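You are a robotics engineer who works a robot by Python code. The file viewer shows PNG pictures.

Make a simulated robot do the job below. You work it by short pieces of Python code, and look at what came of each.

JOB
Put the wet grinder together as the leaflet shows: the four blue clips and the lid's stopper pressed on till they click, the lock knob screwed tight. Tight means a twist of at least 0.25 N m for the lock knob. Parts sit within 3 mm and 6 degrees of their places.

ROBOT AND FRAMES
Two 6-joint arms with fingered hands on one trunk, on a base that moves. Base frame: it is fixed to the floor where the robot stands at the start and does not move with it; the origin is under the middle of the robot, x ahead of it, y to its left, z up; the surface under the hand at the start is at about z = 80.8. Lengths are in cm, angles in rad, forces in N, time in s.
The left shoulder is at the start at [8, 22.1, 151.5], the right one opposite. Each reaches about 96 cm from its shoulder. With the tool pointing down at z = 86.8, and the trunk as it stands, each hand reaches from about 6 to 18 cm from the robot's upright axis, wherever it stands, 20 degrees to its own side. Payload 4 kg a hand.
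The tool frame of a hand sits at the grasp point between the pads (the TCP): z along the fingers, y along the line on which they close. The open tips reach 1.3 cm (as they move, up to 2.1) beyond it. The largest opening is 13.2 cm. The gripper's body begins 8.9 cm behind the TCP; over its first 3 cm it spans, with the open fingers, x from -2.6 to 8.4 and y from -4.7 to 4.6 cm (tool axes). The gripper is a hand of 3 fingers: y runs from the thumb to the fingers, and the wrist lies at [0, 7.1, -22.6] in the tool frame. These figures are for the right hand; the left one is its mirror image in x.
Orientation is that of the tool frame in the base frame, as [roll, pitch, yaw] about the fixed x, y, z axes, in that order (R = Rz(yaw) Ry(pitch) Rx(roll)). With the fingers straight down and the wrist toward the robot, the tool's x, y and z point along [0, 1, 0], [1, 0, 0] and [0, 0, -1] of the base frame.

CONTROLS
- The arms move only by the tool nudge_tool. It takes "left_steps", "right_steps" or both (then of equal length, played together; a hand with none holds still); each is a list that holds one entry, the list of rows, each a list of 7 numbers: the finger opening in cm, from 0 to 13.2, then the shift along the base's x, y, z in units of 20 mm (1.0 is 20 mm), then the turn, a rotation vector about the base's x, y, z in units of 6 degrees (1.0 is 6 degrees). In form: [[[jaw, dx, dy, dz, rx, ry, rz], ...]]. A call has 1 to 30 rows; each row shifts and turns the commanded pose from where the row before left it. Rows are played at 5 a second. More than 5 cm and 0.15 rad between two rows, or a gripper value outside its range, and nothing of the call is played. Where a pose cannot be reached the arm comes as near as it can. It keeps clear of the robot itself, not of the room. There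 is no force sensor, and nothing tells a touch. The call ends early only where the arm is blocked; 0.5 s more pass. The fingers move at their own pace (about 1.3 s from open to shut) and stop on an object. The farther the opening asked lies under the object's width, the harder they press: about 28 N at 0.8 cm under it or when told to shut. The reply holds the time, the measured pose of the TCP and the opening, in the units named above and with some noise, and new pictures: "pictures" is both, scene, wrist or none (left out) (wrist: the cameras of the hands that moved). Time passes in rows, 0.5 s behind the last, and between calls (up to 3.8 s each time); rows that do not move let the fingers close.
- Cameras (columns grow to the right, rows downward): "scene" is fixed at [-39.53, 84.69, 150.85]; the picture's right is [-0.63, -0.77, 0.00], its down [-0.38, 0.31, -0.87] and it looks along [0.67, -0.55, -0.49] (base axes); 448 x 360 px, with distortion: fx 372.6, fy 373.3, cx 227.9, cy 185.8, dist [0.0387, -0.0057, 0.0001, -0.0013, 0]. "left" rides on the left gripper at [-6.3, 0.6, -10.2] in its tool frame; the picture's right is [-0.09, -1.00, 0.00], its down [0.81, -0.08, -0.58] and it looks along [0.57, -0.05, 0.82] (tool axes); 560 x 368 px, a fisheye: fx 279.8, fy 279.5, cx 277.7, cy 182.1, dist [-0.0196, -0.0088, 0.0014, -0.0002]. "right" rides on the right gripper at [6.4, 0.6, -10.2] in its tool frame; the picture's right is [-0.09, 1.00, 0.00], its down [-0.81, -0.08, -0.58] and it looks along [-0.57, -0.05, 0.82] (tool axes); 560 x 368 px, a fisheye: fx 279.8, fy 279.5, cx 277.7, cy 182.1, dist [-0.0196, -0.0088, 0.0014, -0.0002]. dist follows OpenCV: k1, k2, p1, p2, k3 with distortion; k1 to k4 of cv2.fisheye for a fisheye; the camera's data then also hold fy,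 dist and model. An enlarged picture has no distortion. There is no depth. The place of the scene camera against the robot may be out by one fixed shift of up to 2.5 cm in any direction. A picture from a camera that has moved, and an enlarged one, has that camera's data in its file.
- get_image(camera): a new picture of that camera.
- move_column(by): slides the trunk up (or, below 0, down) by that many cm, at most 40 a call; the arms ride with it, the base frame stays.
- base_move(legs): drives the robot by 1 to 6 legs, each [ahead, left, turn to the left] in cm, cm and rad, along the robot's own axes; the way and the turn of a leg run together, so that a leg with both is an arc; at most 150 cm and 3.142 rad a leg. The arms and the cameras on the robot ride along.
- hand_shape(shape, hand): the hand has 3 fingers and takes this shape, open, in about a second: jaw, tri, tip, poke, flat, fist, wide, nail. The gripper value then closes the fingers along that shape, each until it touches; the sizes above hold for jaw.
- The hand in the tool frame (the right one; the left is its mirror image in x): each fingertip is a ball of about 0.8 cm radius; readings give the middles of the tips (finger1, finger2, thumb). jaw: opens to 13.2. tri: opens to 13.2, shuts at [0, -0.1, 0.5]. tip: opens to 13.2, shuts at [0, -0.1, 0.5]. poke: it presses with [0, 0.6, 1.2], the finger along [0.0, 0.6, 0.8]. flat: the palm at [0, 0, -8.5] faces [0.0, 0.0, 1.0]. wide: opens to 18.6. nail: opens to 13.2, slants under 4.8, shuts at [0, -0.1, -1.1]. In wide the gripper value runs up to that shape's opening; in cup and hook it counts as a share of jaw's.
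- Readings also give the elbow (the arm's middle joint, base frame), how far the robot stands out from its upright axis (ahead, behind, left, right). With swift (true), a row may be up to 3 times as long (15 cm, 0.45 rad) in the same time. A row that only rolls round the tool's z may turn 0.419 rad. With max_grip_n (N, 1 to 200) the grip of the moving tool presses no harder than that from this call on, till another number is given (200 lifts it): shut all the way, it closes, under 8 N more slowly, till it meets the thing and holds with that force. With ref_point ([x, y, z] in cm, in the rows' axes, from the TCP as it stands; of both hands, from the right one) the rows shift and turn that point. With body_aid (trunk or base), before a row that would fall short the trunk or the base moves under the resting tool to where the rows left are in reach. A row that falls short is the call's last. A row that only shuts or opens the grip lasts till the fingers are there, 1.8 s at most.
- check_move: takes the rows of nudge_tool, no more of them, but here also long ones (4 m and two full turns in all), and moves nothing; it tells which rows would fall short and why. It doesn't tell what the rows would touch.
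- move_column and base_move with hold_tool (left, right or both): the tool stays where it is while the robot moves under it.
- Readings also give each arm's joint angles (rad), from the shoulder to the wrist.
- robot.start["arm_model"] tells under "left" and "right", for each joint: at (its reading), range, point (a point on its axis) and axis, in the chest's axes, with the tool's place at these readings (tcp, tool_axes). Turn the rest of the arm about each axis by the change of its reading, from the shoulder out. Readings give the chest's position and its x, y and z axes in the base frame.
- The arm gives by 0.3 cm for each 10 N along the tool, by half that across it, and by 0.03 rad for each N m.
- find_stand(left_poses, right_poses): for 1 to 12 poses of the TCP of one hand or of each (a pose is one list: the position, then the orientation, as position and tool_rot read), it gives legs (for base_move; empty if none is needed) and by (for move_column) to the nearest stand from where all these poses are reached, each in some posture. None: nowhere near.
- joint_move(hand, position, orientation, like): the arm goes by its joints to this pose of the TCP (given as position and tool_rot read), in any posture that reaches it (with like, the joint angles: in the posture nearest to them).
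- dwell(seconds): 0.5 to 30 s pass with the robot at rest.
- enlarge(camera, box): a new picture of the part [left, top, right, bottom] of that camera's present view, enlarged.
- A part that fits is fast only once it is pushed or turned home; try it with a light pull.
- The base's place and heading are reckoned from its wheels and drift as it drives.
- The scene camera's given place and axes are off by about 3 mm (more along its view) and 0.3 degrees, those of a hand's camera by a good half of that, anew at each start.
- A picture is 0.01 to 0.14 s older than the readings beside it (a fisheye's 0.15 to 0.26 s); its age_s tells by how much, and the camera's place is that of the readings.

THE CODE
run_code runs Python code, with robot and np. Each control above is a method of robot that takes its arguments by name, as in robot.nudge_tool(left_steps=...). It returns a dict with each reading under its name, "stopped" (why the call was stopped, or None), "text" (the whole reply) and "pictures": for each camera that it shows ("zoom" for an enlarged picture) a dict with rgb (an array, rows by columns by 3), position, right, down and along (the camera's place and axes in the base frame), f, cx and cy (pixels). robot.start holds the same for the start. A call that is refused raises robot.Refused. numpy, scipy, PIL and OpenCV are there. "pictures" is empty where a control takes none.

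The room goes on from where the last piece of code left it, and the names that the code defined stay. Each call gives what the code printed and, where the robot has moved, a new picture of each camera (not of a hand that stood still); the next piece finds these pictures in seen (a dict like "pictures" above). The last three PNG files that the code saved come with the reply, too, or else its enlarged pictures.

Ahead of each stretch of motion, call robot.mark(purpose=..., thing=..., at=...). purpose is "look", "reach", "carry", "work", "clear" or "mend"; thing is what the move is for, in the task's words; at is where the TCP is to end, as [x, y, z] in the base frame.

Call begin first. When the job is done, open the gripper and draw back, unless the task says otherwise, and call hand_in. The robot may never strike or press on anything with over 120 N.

Request:
begin()

```text
The code runs in /workdir/runs/start0.
clock: 0.0
left_position: [38.14, 81.16, 115.18]
left_tool_rot: [-3.14, 0.0, 1.571]
left_gripper_width: 13.22
left_shape: jaw
left_fingertips: [[-1.19, 7.42, 0.49], [1.24, 7.4, 0.48], [-0.07, -7.48, 0.4]]
left_joint angles: [1.012, 1.086, 0.0, 0.614, -0.649, -2.021, -1.206]
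left_elbow: [26.64, 51.52, 137.29]
right_position: [68.1, -5.76, 108.1]
right_tool_rot: [-3.136, 0.003, 1.571]
right_gripper_width: 13.19
right_shape: jaw
right_fingertips: [[1.15, 7.4, 0.49], [-1.22, 7.33, 0.47], [0.04, -7.53, 0.43]]
right_joint angles: [-0.236, 1.272, 0.0, 0.014, 0.164, -1.969, 0.246]
right_elbow: [44.09, -13.29, 144.13]
trunk travel left (down, up): [-76.7, 7.3]
robot x, y, heading: [-0.09, -0.07, 0.001]
stands out: [81.4, 29.0, 86.5, 30.4]
chest position: [0.45, 0.31, 151.46]
chest axes: [[1.0, 0.0, -0.0034], [0.0, 1.0, -0.0022], [0.0034, 0.0022, 1.0]]
at 0 s; pictures: scene, right, left
```

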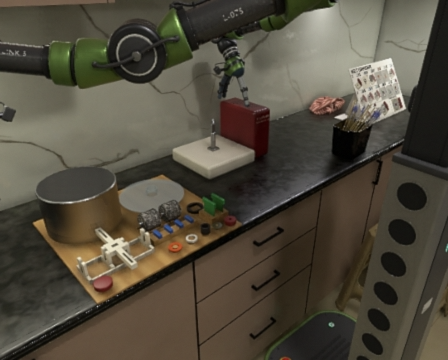

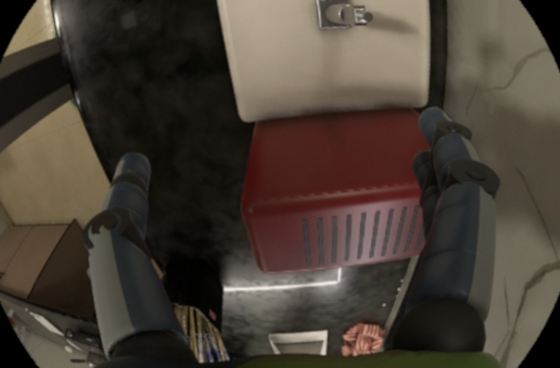

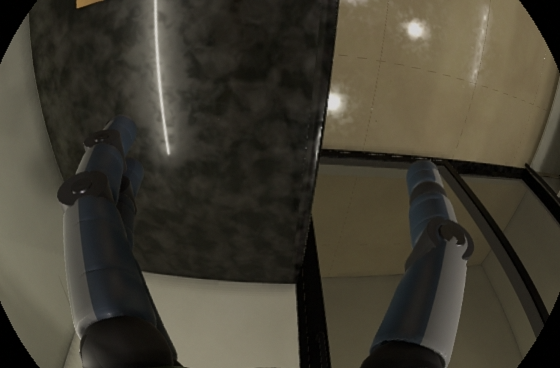

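```python
from PIL import Image
import cv2, json
print(robot.start.keys())
print(robot.start['arm_model'])
def save(p,name,scale=1):
    im=Image.fromarray(p['rgb'].astype(np.uint8))
    if scale!=1: im=im.resize((int(im.width*scale),int(im.height*scale)),Image.LANCZOS)
    im.save(name)
z=robot.enlarge(camera='scene',box=[340,52,412,128]); print(z['text']); p=z['pictures']['zoom']; print({k:v for k,v in p.items() if k!='rgb'},p['rgb'].shape)
save(p,'a.png')
z=robot.enlarge(camera='scene',box=[25,155,250,310]); save(z['pictures']['zoom'],'b.png')
z=robot.enlarge(camera='scene',box=[165,85,285,185]); save(z['pictures']['zoom'],'c.png')
```

```text
dict_keys(['stopped', 'text', 'clock', 'left_position', 'left_tool_rot', 'left_gripper_width', 'left_shape', 'left_fingertips', 'left_joint angles', 'left_elbow', 'right_position', 'right_tool_rot', 'right_gripper_width', 'right_shape', 'right_fingertips', 'right_joint angles', 'right_elbow', 'trunk travel left (down, up)', 'robot x, y, heading', 'stands out', 'chest position', 'chest axes', 'pictures', 'arm_model'])
{'left': {'at': [1.01229, 1.08594, 0.0, 0.61453, -0.64891, -2.02179, -1.20655], 'range': [[-1.8675, 1.8675], [-1.15192, 2.16421], [0.0, 0.0], [0.03491, 2.56563], [-2.86234, 2.86234], [-2.00713, 2.00713], [-3.00197, 3.00197]], 'point': [[7.45, 21.72, 10.45], [7.48, 21.75, 0.09], [12.77, 30.2, -5.12], [26.05, 51.41, -13.9], [32.07, 61.04, -16.2], [44.28, 80.59, -13.11], [39.81, 80.6, -18.5]], 'axis': [[-0.0034, -0.0022, 1.0], [0.8481, -0.5299, 0.0017], [0.0, 0.0, 0.0], [0.8481, -0.5299, 0.0017], [-0.525, -0.8406, -0.1331], [0.7192, -0.3545, -0.5976], [0.6385, -0.0022, 0.7696]], 'slides': [False, False, False, False, False, False, False], 'tcp': [37.33, 80.65, -35.71], 'tool_axes': [[-0.0001, 1.0, 0.0029], [1.0, 0.0001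, 0.0056], [0.0056, 0.0029, -1.0]]}, 'right': {'at': [-0.23632, 1.27287, 0.0, 0.01449, 0.16424, -1.96838, 0.24574], 'range': [[-1.8675, 1.8675], [-1.15192, 2.16421], [0.0, 0.0], [0.03491, 2.56563], [-2.86234, 2.86234], [-2.00713, 2.00713], [-3.00197, 3.00197]], 'point': [[7.45, -22.44, 10.35], [7.48, -22.42, -0.01], [17.95, -19.9, -3.27], [43.44, -13.75, -7.24], [52.65, -11.52, -13.91], [74.38, -6.28, -20.33], [69.89, -6.27, -25.7]], 'axis': [[0.0034, 0.0022, -1.0], [0.2341, -0.9722, -0.0014], [0.0, 0.0, 0.0], [0.2341, -0.9722, -0.0014], [0.9344, 0.2254, -0.2758], [0.1871, -0.9695, -0.1585], [-0.6413, 0.0017, -0.7673]], 'slides': [False, False, False, False, False, False, False], 'tcp': [67.35, -6.23, -42.9], 'tool_axes': [[-0.0004, 1.0, 0.0026], [1.0, 0.0004, 0.002], [0.002, 0.0026, -1.0]]}}
4.76 times; it has an f, cx and cy of its own
{'position': array([-39.53,  84.69, 150.85]), 'right': array([-0.6332, -0.774 ,  0.    ]), 'down': array([-0.3805,  0.3113, -0.8708]), 'along': array([ 0.674 , -0.5514, -0.4916]), 'f': 1772.1, 'cx': -475.5, 'cy': 630.3, 'age_s': 0.073} (358, 448, 3)
at 0 s; pictures: a.png, b.png, c.png
```

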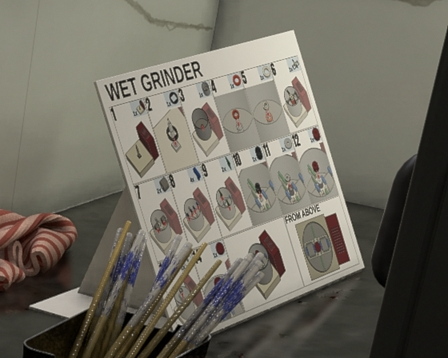

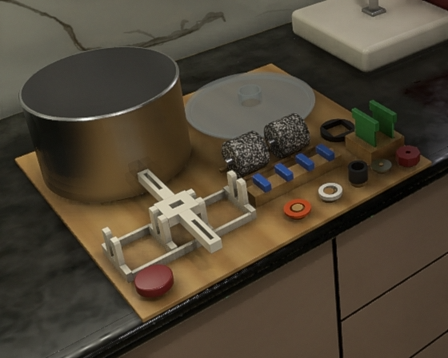

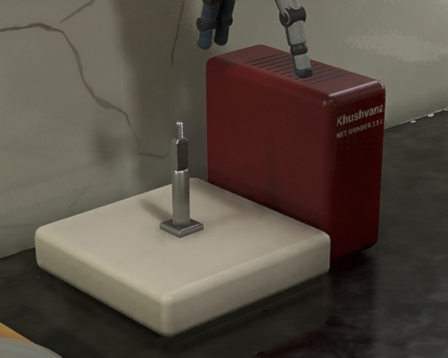

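```python
def zoom(cam,box,name=None,scale=2):
    z=robot.enlarge(camera=cam,box=box); p=z['pictures']['zoom']
    print(z['text'],p['rgb'].shape)
    if name: save(p,name,scale)
    return p
zoom('scene',[350,58,406,102],'a.png',3)
zoom('scene',[350,82,406,126],'b.png',3)
```

```text
8.10 times; it has an f, cx and cy of its own (358, 448, 3)
8.10 times; it has an f, cx and cy of its own (358, 448, 3)
at 0 s; pictures: a.png, b.png
```

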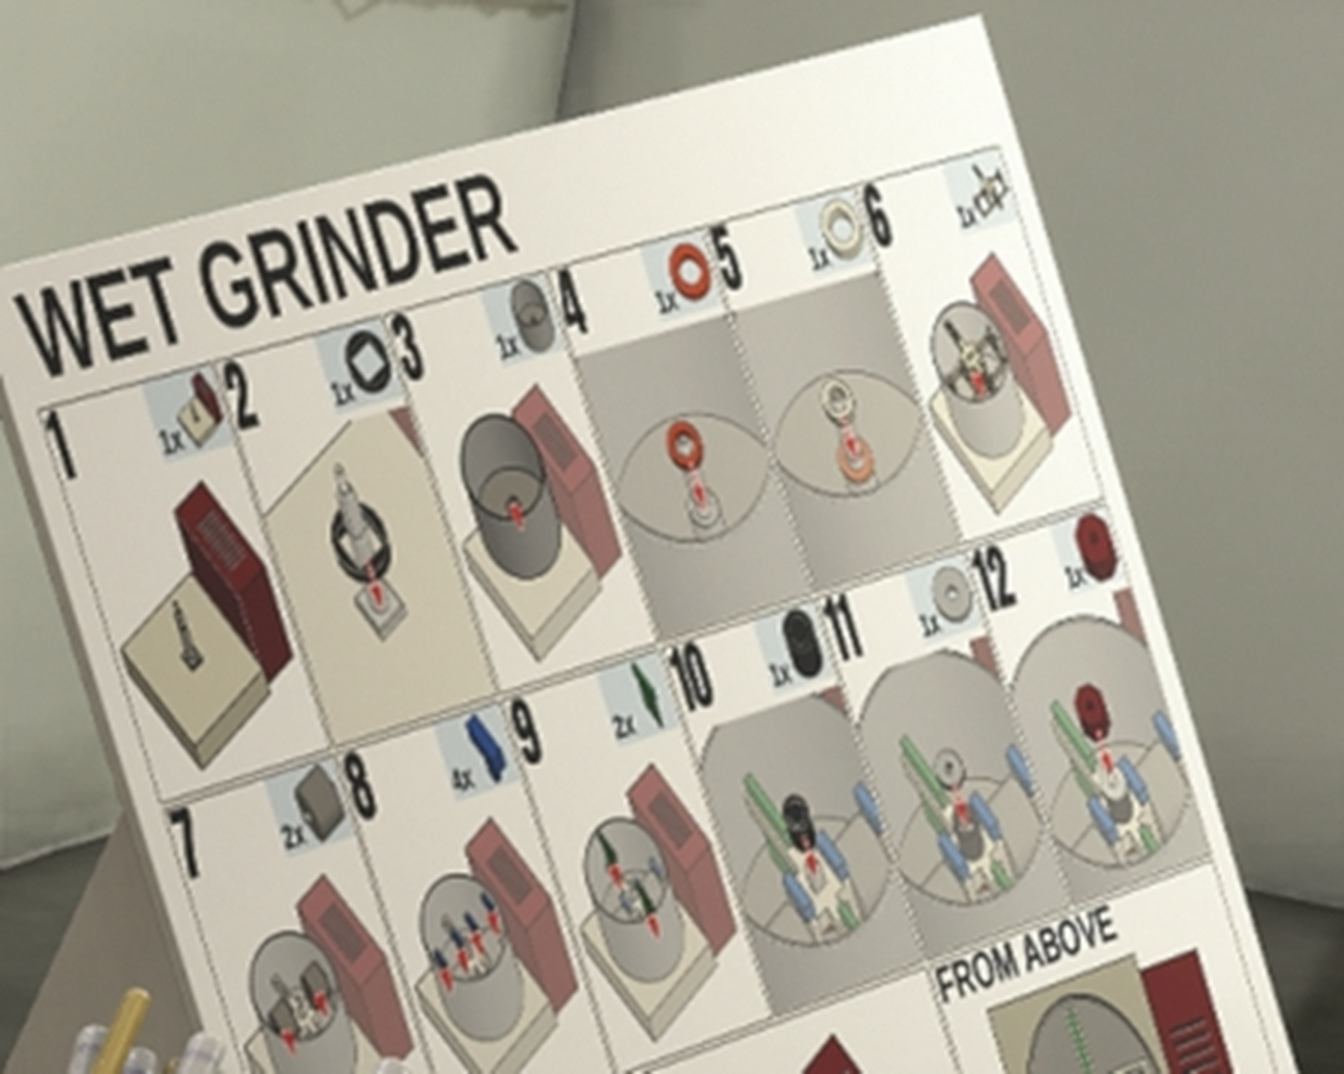

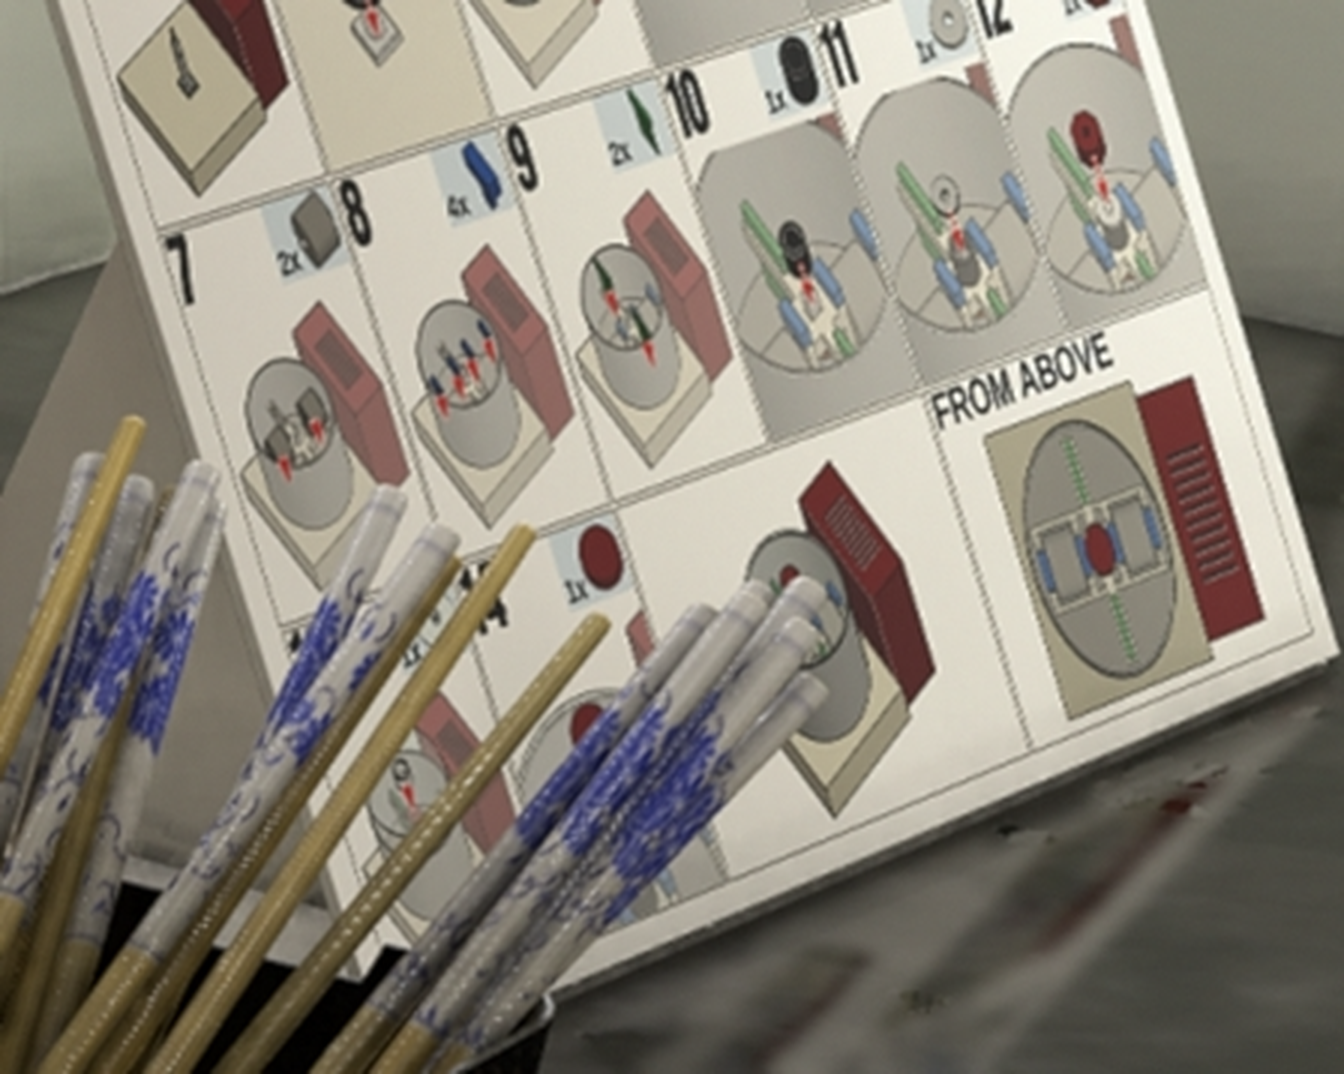

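```python
zoom('scene',[72,222,162,296],'a.png',2.5)
zoom('scene',[135,192,210,256],'b.png',2.5)
zoom('scene',[175,185,245,250],'c.png',2.5)
```

```text
4.87 times; it has an f, cx and cy of its own (358, 448, 3)
5.62 times; it has an f, cx and cy of its own (358, 448, 3)
5.53 times; it has an f, cx and cy of its own (358, 448, 3)
at 0 s; pictures: a.png, b.png, c.png
```

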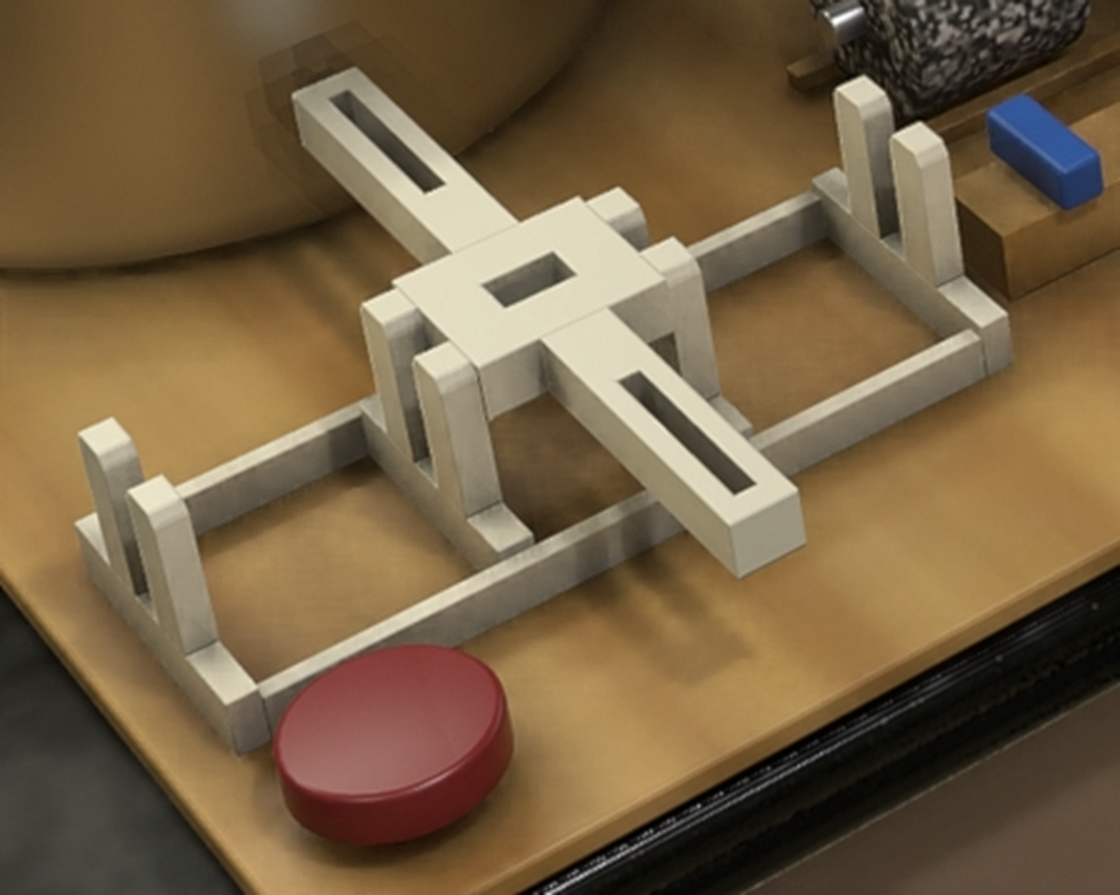

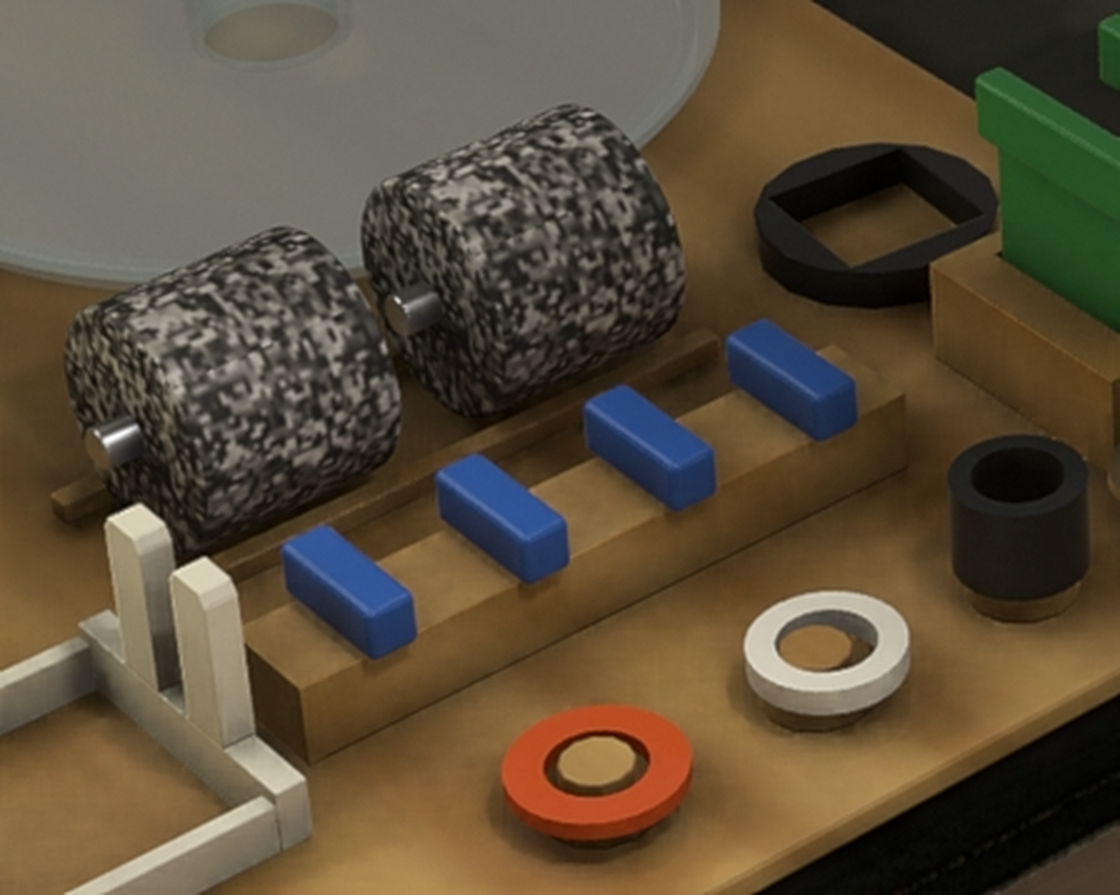

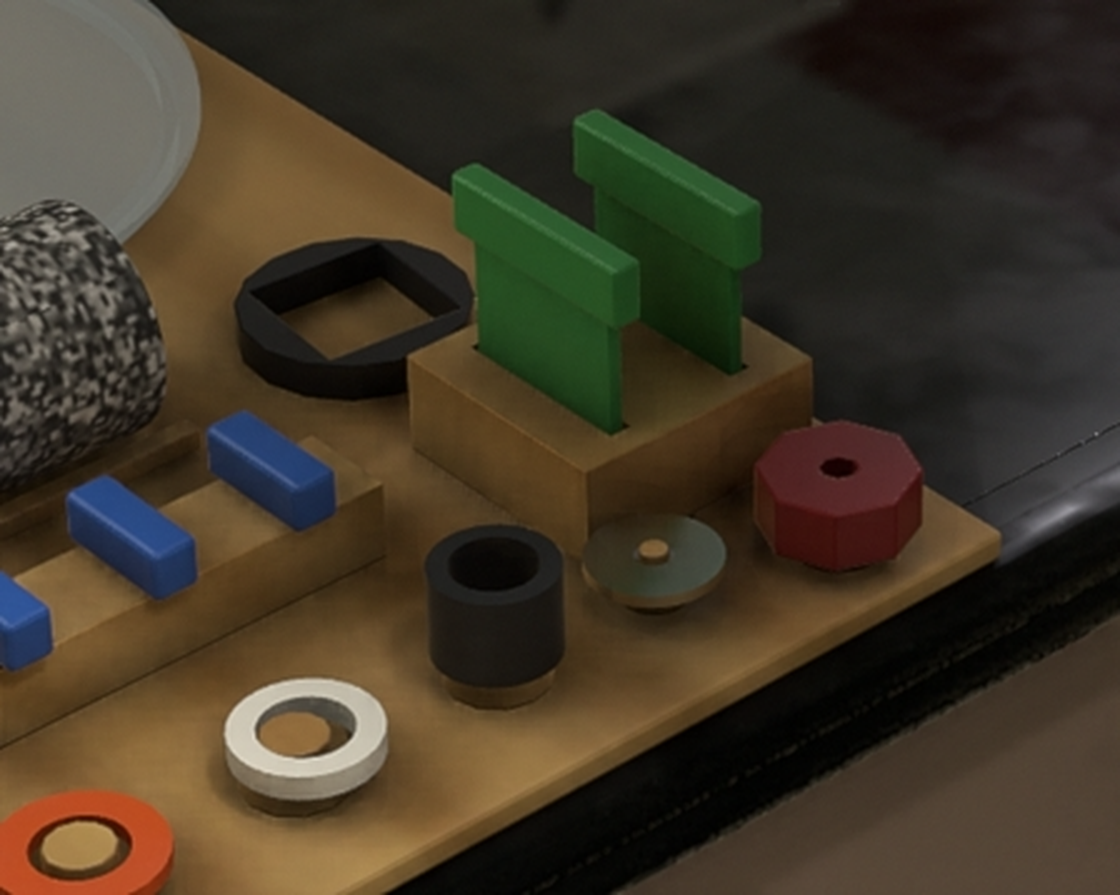

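```python
zoom('scene',[30,160,130,245],'a.png',2.5)
zoom('scene',[113,170,193,225],'b.png',2.5)
zoom('scene',[190,112,240,158],'c.png',2.5)
```

```text
4.24 times; it has an f, cx and cy of its own (358, 448, 3)
5.64 times; it has an f, cx and cy of its own (358, 448, 3)
7.82 times; it has an f, cx and cy of its own (358, 448, 3)
at 0 s; pictures: a.png, b.png, c.png
```

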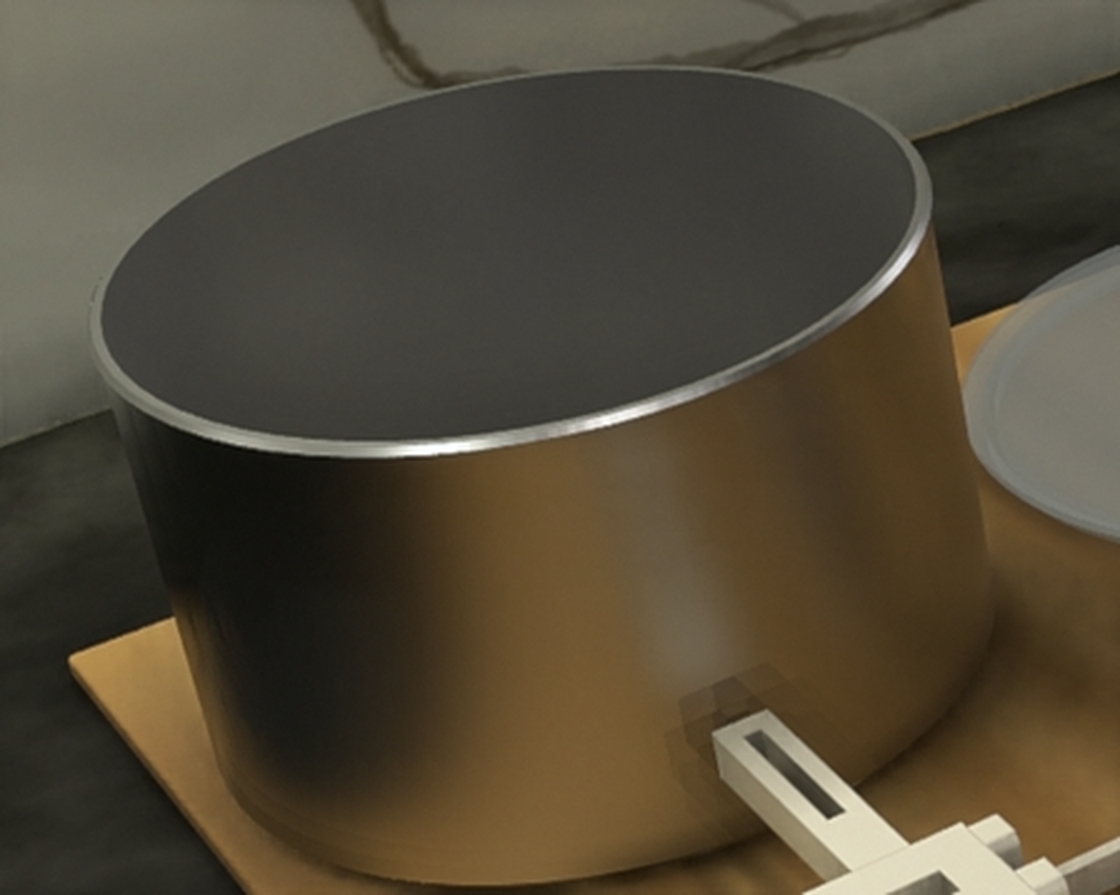

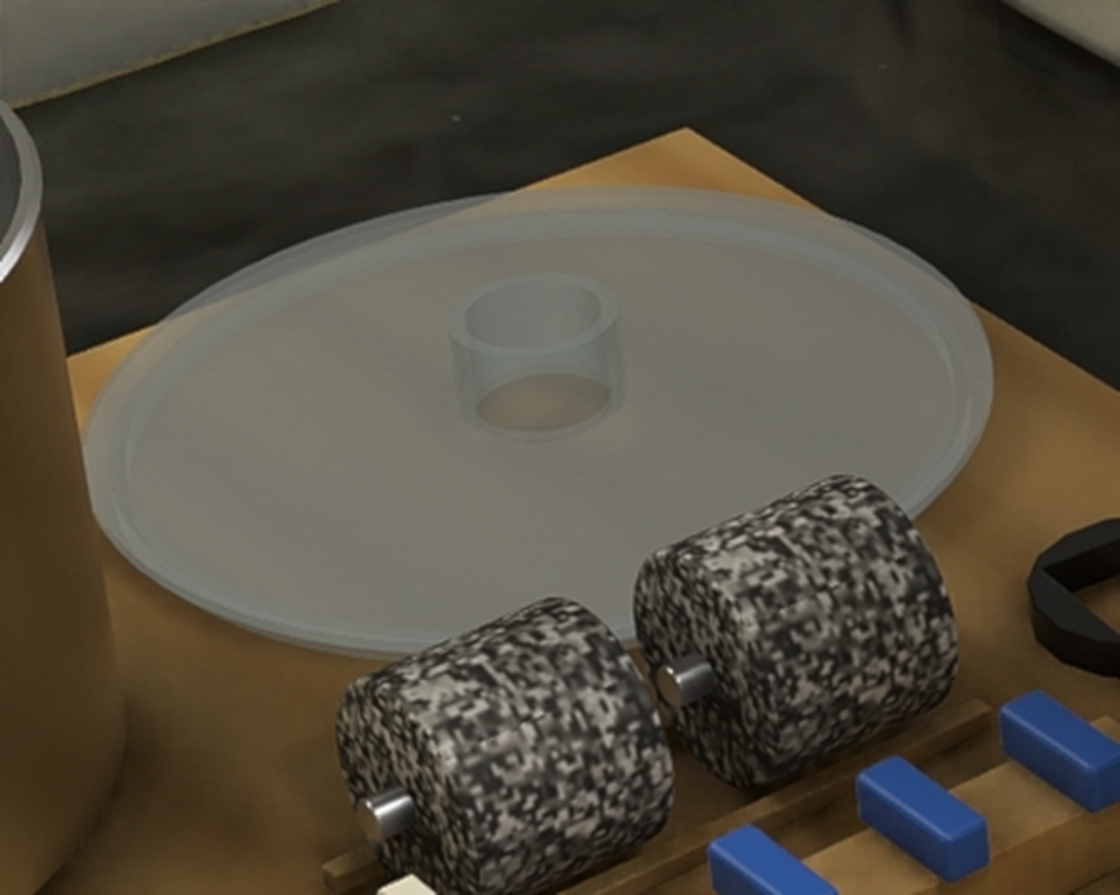

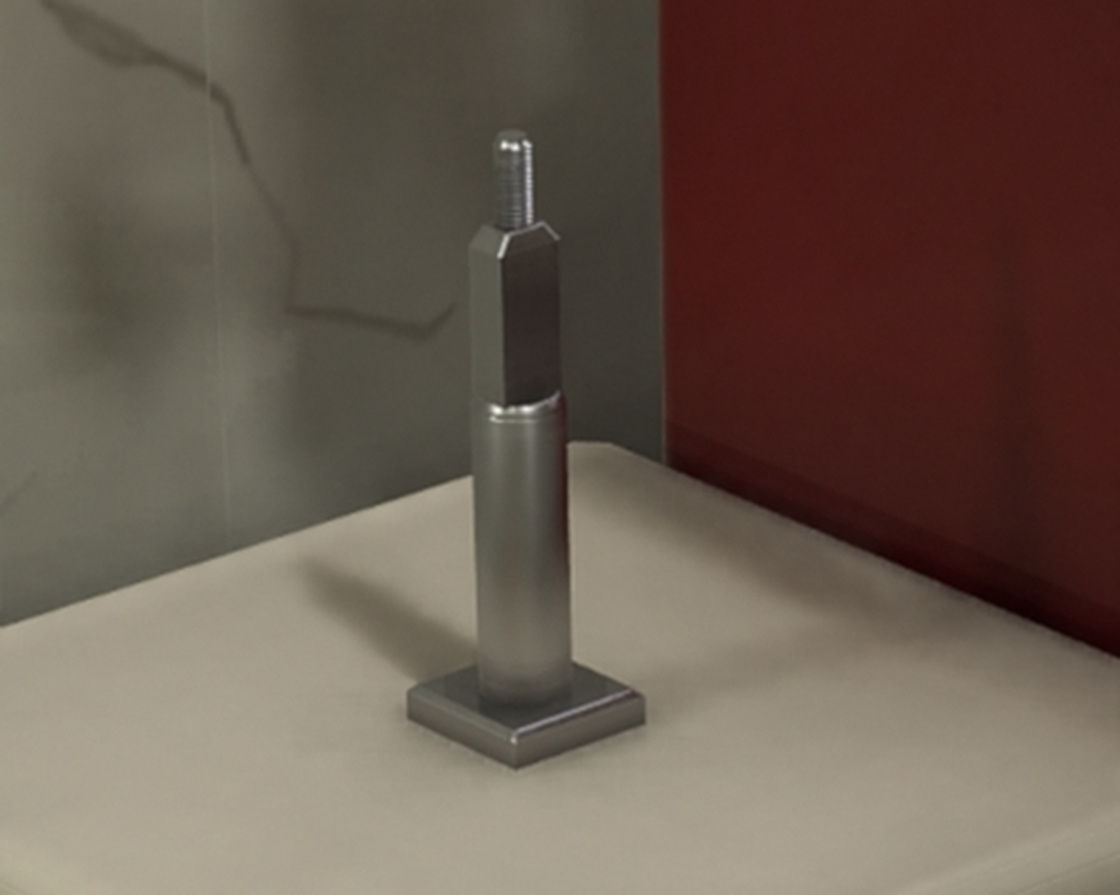

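```python
p=zoom('right',[280,0,400,80],'a.png',2)
print({k:v for k,v in p.items() if k!='rgb'})
r=robot.get_image(camera='right'); p=r['pictures']['right'];print({k:v for k,v in p.items() if k!='rgb'}); save(p,'b.png',2)
r=robot.get_image(camera='scene'); p=r['pictures']['scene'];print({k:v for k,v in p.items() if k!='rgb'}); save(p,'c.png',3)
print(r.keys())
```

```text
3.56 times; it has an f, cx and cy of its own (560, 560, 3)
{'position': array([ 68.86,   0.66, 118.23]), 'right': array([ 0.9957, -0.0922, -0.0049]), 'down': array([-0.0724, -0.813 ,  0.5777]), 'along': array([-0.0572, -0.5749, -0.8162]), 'f': 997.3, 'cx': -8.8, 'cy': 894.9, 'age_s': 0.202}
{'position': array([ 68.86,   0.66, 118.23]), 'right': array([ 0.9957, -0.0922, -0.0049]), 'down': array([-0.0724, -0.813 ,  0.5777]), 'along': array([-0.0572, -0.5749, -0.8162]), 'f': 279.8, 'cx': 277.7, 'cy': 182.1, 'fy': 279.5, 'dist': array([-0.0196, -0.0088,  0.0014, -0.0002]), 'model': 'fisheye', 'age_s': 0.202}
{'position': array([-39.53,  84.69, 150.85]), 'right': array([-0.6332, -0.774 ,  0.    ]), 'down': array([-0.3805,  0.3113, -0.8708]), 'along': array([ 0.674 , -0.5514, -0.4916]), 'f': 372.6, 'cx': 227.9, 'cy': 185.8, 'fy': 373.3, 'dist': array([ 0.0387, -0.0057,  0.0001, -0.0013,  0.    ]), 'model': 'radial', 'age_s': 0.073}
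dict_keys(['stopped', 'text', 'taken', 'pictures'])
at 0 s; pictures: a.png, b.png, c.png
```

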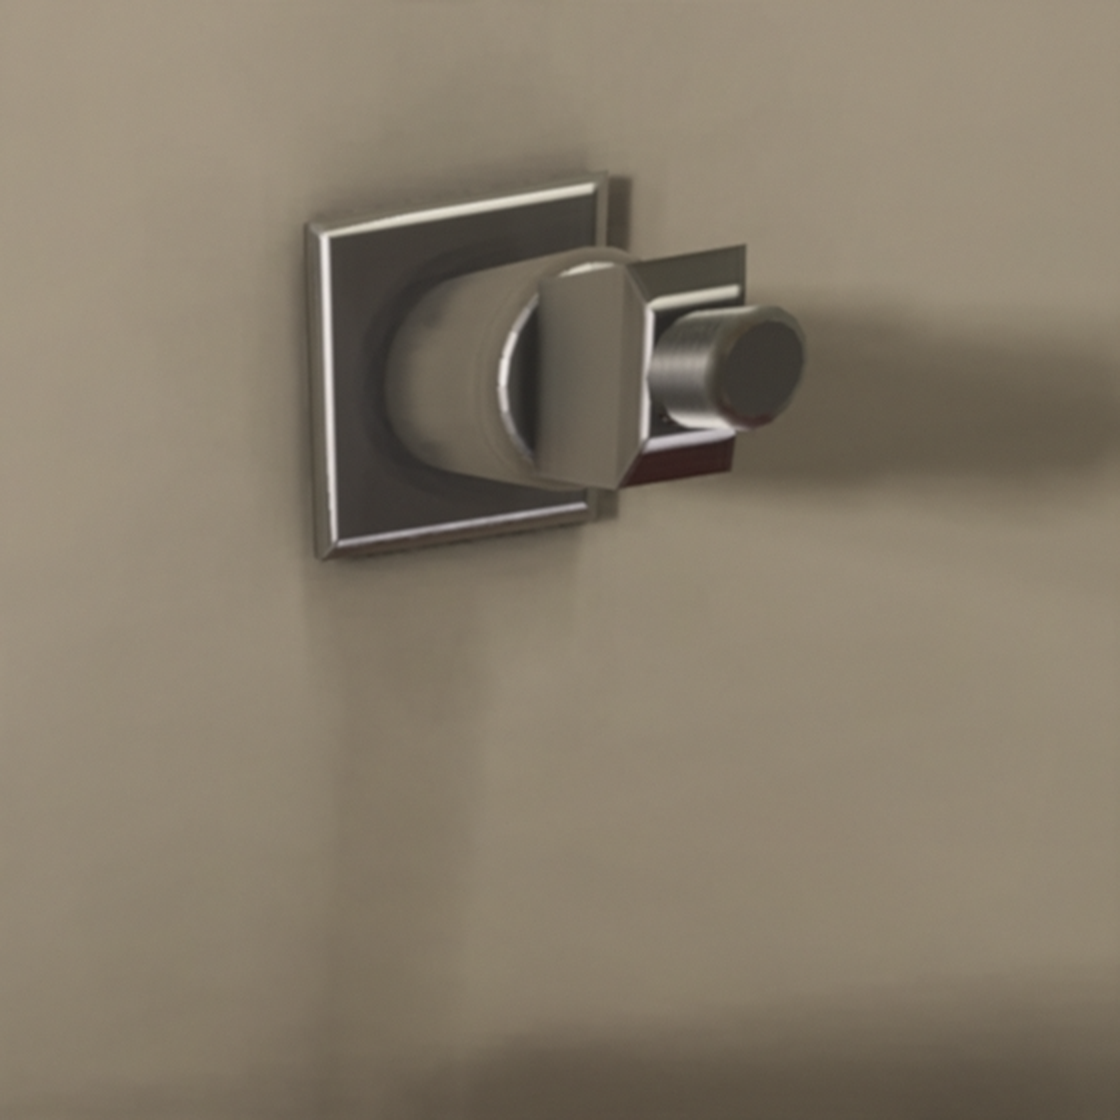

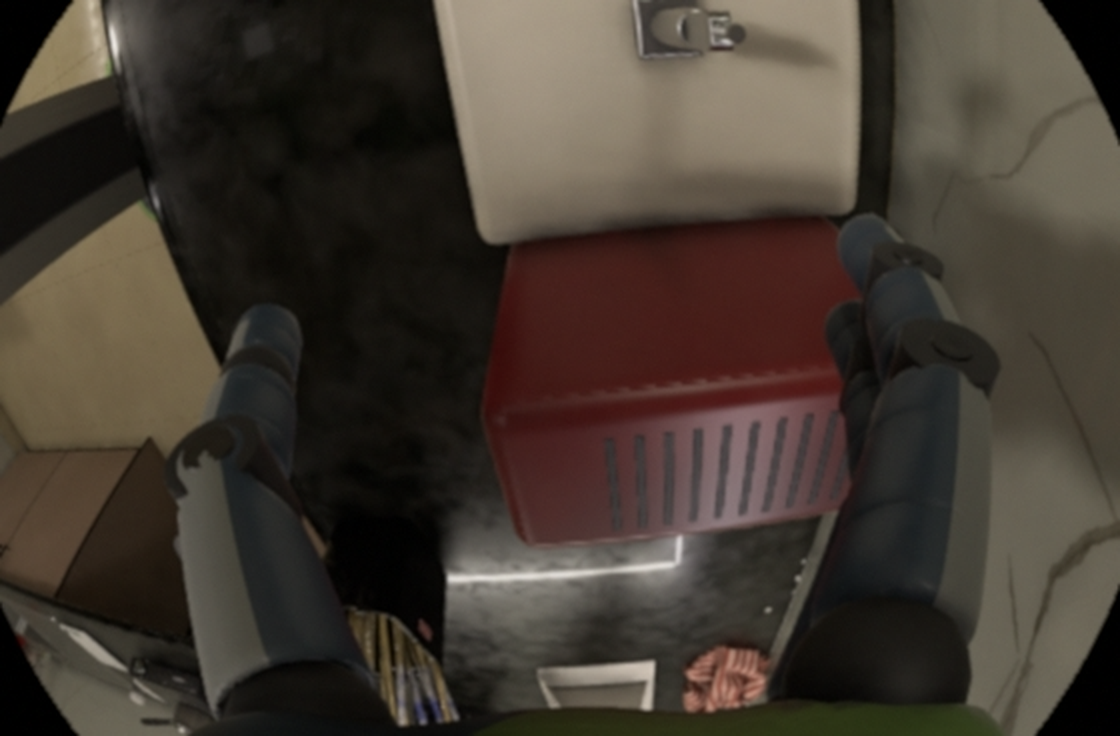

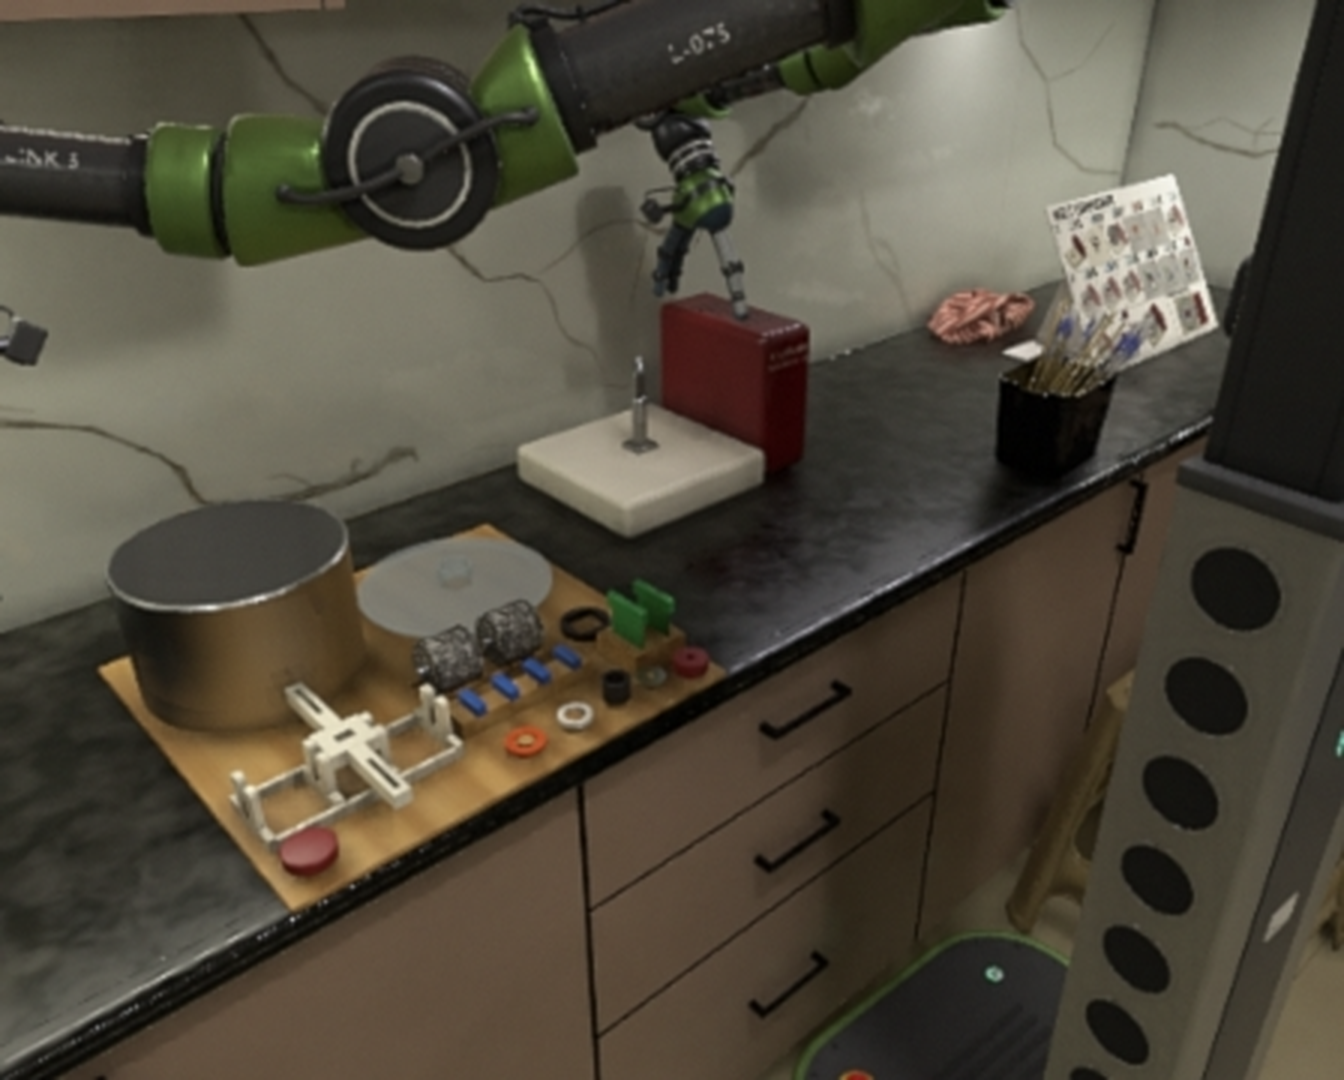

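```python
from scipy.spatial.transform import Rotation as Rot
from scipy.optimize import least_squares
from PIL import ImageDraw
np.set_printoptions(precision=3,suppress=True,linewidth=160)
PICS={}
SOFF=np.zeros(3)
def zoom(cam,box,name=None,scale=2,key=None,gain=None):
    z=robot.enlarge(camera=cam,box=[int(round(b)) for b in box]); p=dict(z['pictures']['zoom']); p['cam']=cam; p['s']=scale
    if name:
        q=p
        if gain: 
            q=dict(p); q['rgb']=(255*(p['rgb']/255.)**gain).astype(np.uint8)
        save(q,name,scale)
    PICS[key or name]=p
    return p
def cpos(p):
    return np.array(p['position'])+(SOFF if p.get('cam')=='scene' else 0)
def caxes(p): return np.array([p['right'],p['down'],p['along']])
def ray(p,U,V,s=None):
    s=p.get('s',1) if s is None else s
    u=(U+0.5)/s-0.5; v=(V+0.5)/s-0.5
    K=np.array([[p['f'],0,p['cx']],[0,p.get('fy',p['f']),p['cy']],[0,0,1.]])
    pt=np.array([[[u,v]]],float)
    if p.get('model')=='fisheye': x,y=cv2.fisheye.undistortPoints(pt,K,np.array(p['dist']))[0,0]
    elif p.get('model')=='radial': x,y=cv2.undistortPoints(pt,K,np.array(p['dist']))[0,0]
    else: x,y=(u-p['cx'])/p['f'],(v-p['cy'])/p['f']
    d=caxes(p).T@np.array([x,y,1.]); return cpos(p),d/np.linalg.norm(d)
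def onz(p,U,V,z,s=None):
    o,d=ray(p,U,V,s); return o+d*(z-o[2])/d[2]
def onax(p,U,V,ax,val,s=None):
    o,d=ray(p,U,V,s); return o+d*(val-o[ax])/d[ax]
def proj(p,P,s=None):
    s=p.get('s',1) if s is None else s
    P=np.atleast_2d(np.array(P,float)); c=(P-cpos(p))@caxes(p).T
    K=np.array([[p['f'],0,p['cx']],[0,p.get('fy',p['f']),p['cy']],[0,0,1.]])
    if p.get('model')=='fisheye':
        r=np.hypot(c[:,0],c[:,1]); th=np.arctan2(r,c[:,2]); k=p['dist']; td=th*(1+k[0]*th**2+k[1]*th**4+k[2]*th**6+k[3]*th**8)
        uv=np.c_[K[0,0]*td*c[:,0]/np.maximum(r,1e-9)+K[0,2],K[1,1]*td*c[:,1]/np.maximum(r,1e-9)+K[1,2]]
    elif p.get('model')=='radial': uv=cv2.projectPoints(c.reshape(-1,1,3),np.zeros(3),np.zeros(3),K,np.array(p['dist']))[0][:,0]
    else: uv=np.c_[p['f']*c[:,0]/c[:,2]+p['cx'],p['f']*c[:,1]/c[:,2]+p['cy']]
    uv=(uv+0.5)*s-0.5
    return uv[0] if len(uv)==1 else uv
def tri(rays):
    A=np.zeros((3,3));b=np.zeros(3)
    for o,d in rays:
        M=np.eye(3)-np.outer(d,d);A+=M;b+=M@o
    P=np.linalg.solve(A,b)
    return P,[round(float(np.linalg.norm(np.cross(P-o,d))),3) for o,d in rays]
def Rm(rpy): return Rot.from_euler('xyz',rpy).as_matrix()
S=robot.start
R=Rm(S['right_tool_rot']); tips=np.array(S['right_position'])+np.array(S['right_fingertips'])@R.T
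print(tips)
p=zoom('scene',[205,55,265,112],'a.png',2.5,key='s_tips'); print(proj(p,tips))
zoom('scene',[190,112,240,158],None,2.5,key='s_shaft')
zoom('right',[280,0,400,80],None,2,key='r_shaft0')
zoom('scene',[165,85,285,185],'b.png',2.5,key='s_base')
zoom('right',[200,60,460,290],'c.png',2,key='r_base0')
```

```text
[[ 75.497  -4.61  107.565]
 [ 75.428  -6.98  107.593]
 [ 60.568  -5.723 107.712]]
[[299.546 710.748]
 [375.181 692.92 ]
 [729.63  839.998]]
at 0 s; pictures: a.png, b.png, c.png
```

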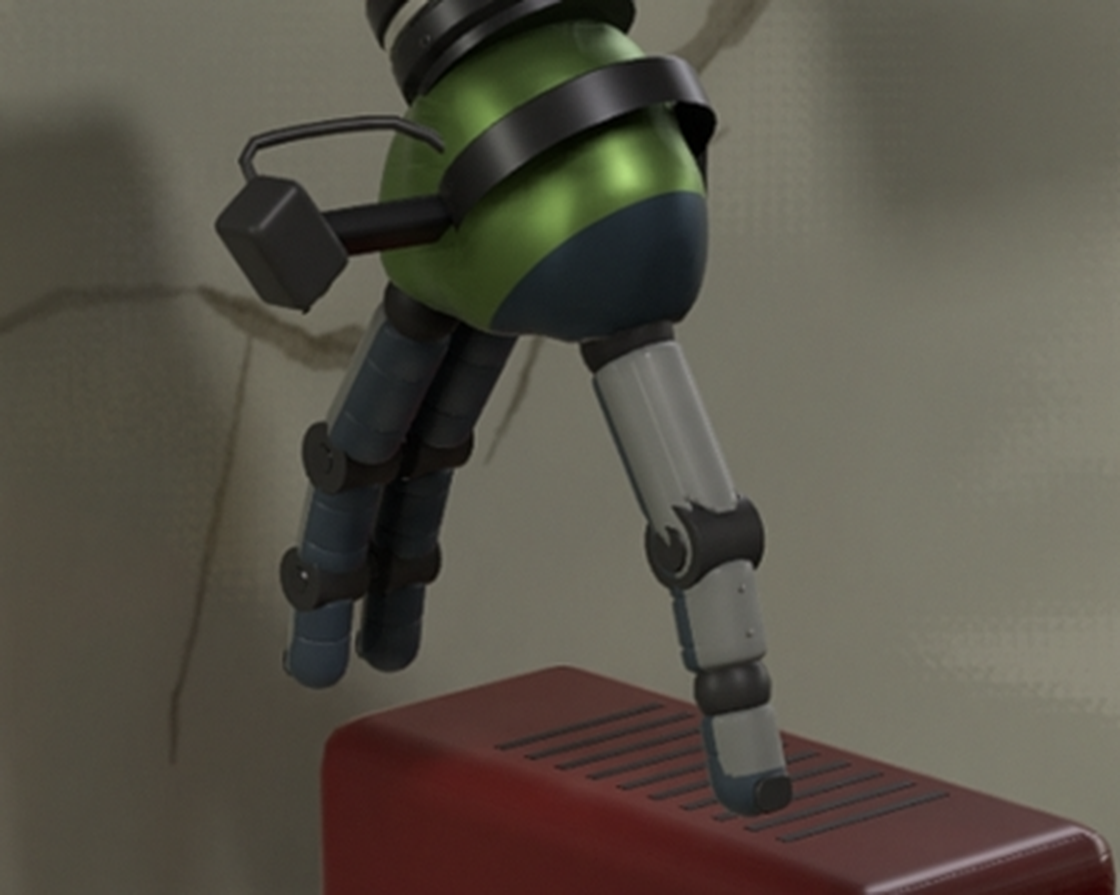

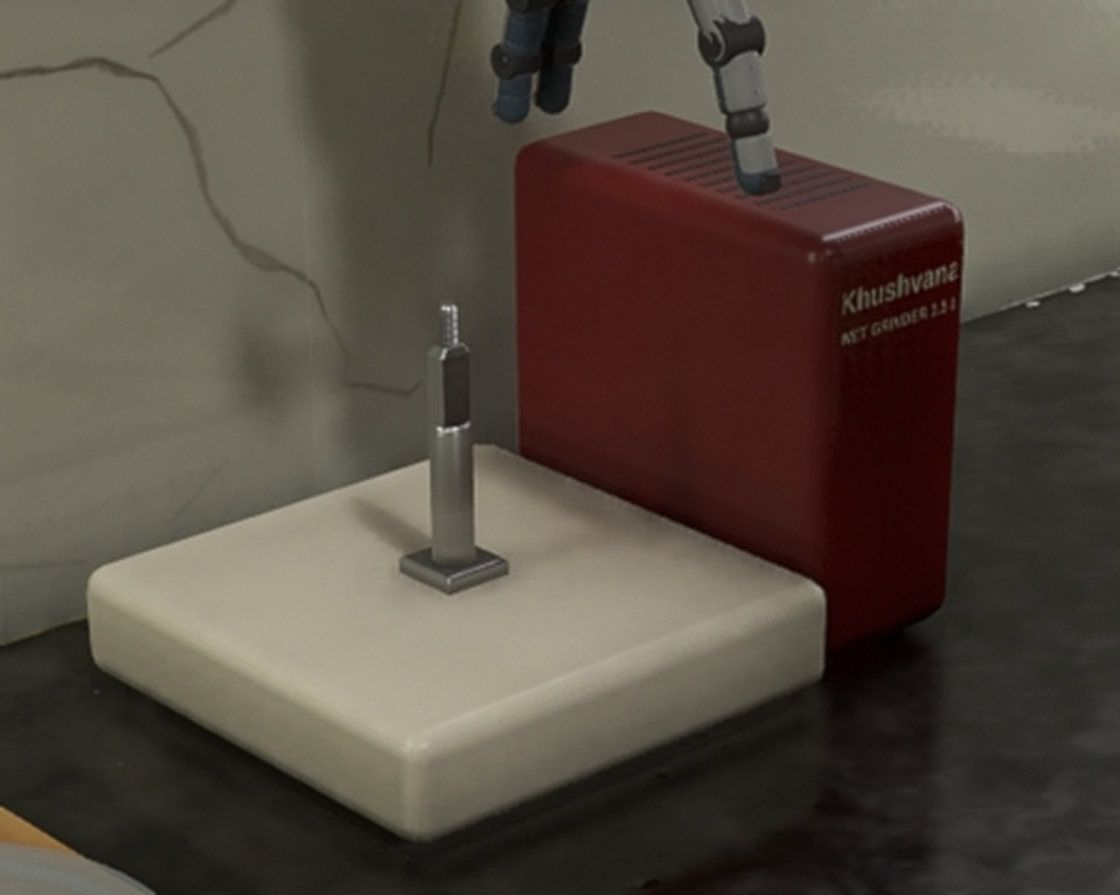

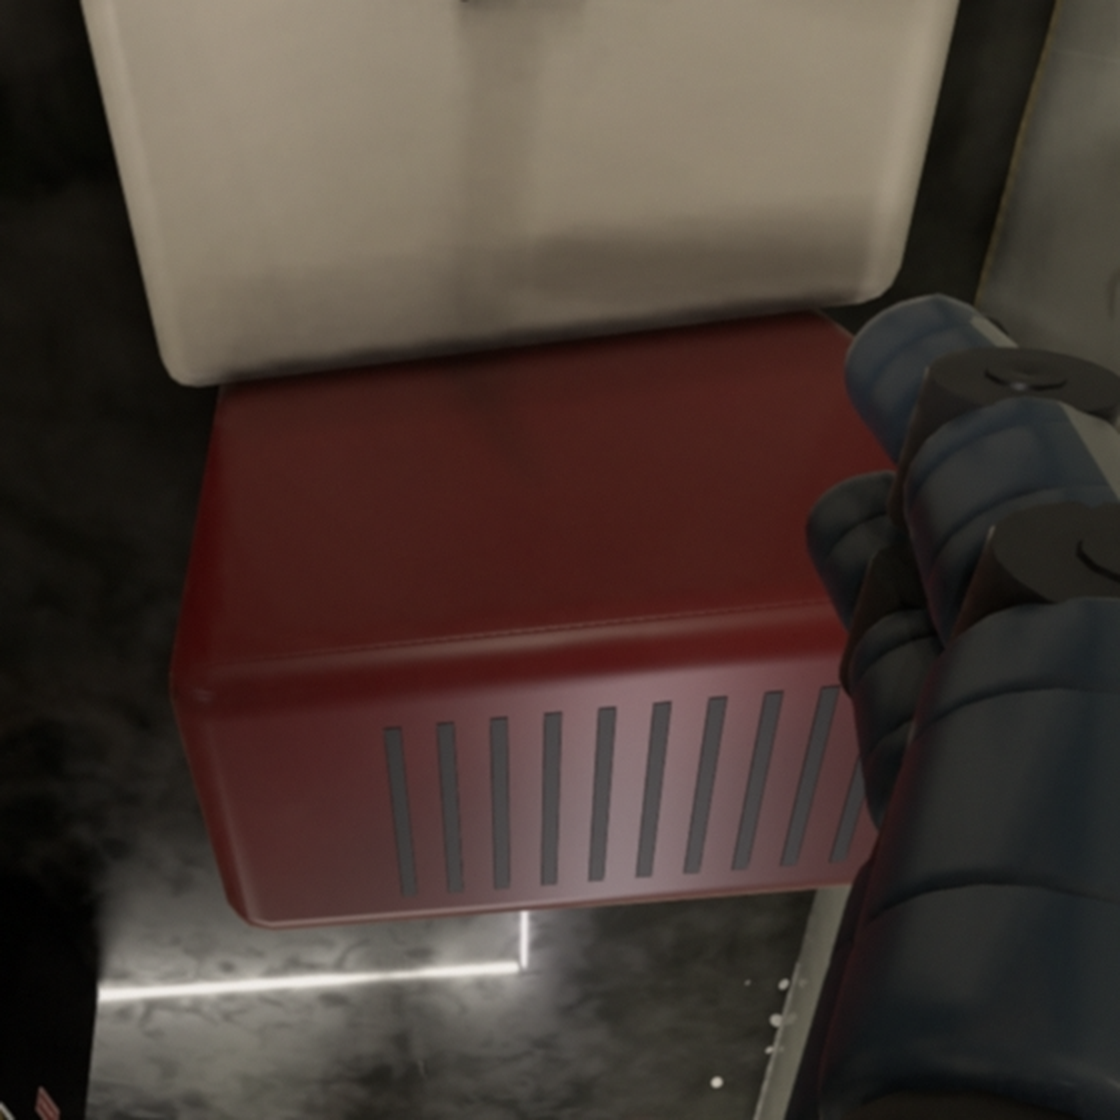

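```python
obs=np.array([[318,657],[389,640],[750,781]])
def res(x):
    global SOFF
    SOFF=x
    r=list((proj(PICS['s_tips'],tips)-obs).ravel()/38)
    for a,b in [((513,135),(762,368)),((516,767),(312,225))]:
        P,e=tri([ray(PICS['s_shaft'],*a),ray(PICS['r_shaft0'],*b)]); r.append(e[0]*2)
    return np.r_[r,x*0.03]
def res(x):
    global SOFF
    SOFF=x
    return np.r_[(proj(PICS['s_tips'],tips)-obs).ravel()/38, x*0.01]
s=least_squares(res,np.zeros(3)); SOFF=s.x; print(SOFF,s.fun, SOFF@caxes(PICS['s_tips']).T)
ax=caxes(PICS['s_tips'])
base=SOFF.copy()
for a in [-2,-1,0,1,2]:
    def r2(y):
        global SOFF
        SOFF=ax.T@np.array([y[0],y[1],a]); return (proj(PICS['s_tips'],tips)-obs).ravel()/38
    s=least_squares(r2,np.zeros(2)); r2(s.x)
    print(a,SOFF,np.linalg.norm(SOFF),np.abs(s.fun).max())
    for aa,b in [((513,135),(762,368)),((516,767),(306,225))]:
        print('   ',tri([ray(PICS['s_shaft'],*aa),ray(PICS['r_shaft0'],*b)]))
    print('   ',onz(PICS['s_base'],415,838,80.8))
```

```text
[ 0.17   0.413 -1.339] [-0.049 -0.015  0.076 -0.026 -0.025  0.038  0.002  0.004 -0.013] [-0.427  1.23   0.545]
-2 [-1.756  2.016 -0.6  ] 2.7399837694689406 0.1444943026001391
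    (array([74.557,  0.094, 99.665]), [0.128, 0.128])
    (array([72.778,  1.741, 86.479]), [0.16, 0.16])
    [63.193 10.875 80.8  ]
-1 [-0.999  1.386 -0.89 ] 1.9268915425083675 0.10511142670856836
    (array([74.523,  0.081, 99.73 ]), [0.148, 0.148])
    (array([72.747,  1.721, 86.638]), [0.178, 0.178])
    [63.513 10.562 80.8  ]
0 [-0.242  0.756 -1.181] 1.4231266214912992 0.08660060423488858
    (array([74.489,  0.068, 99.794]), [0.168, 0.168])
    (array([72.715,  1.702, 86.797]), [0.195, 0.195])
    [63.833 10.249 80.8  ]
1 [ 0.514  0.127 -1.471] 1.5635323672807753 0.06780871609702756
    (array([74.455,  0.054, 99.859]), [0.188, 0.188])
    (array([72.684,  1.682, 86.956]), [0.213, 0.213])
    [64.153  9.936 80.8  ]
2 [ 1.271 -0.503 -1.762] 2.22955822393104 0.09697796315449343
    (array([74.421,  0.041, 99.923]), [0.208, 0.208])
    (array([72.652,  1.663, 87.115]), [0.23, 0.23])
    [64.473  9.623 80.8  ]
at 0 s; pictures: none, as the robot has not moved
```

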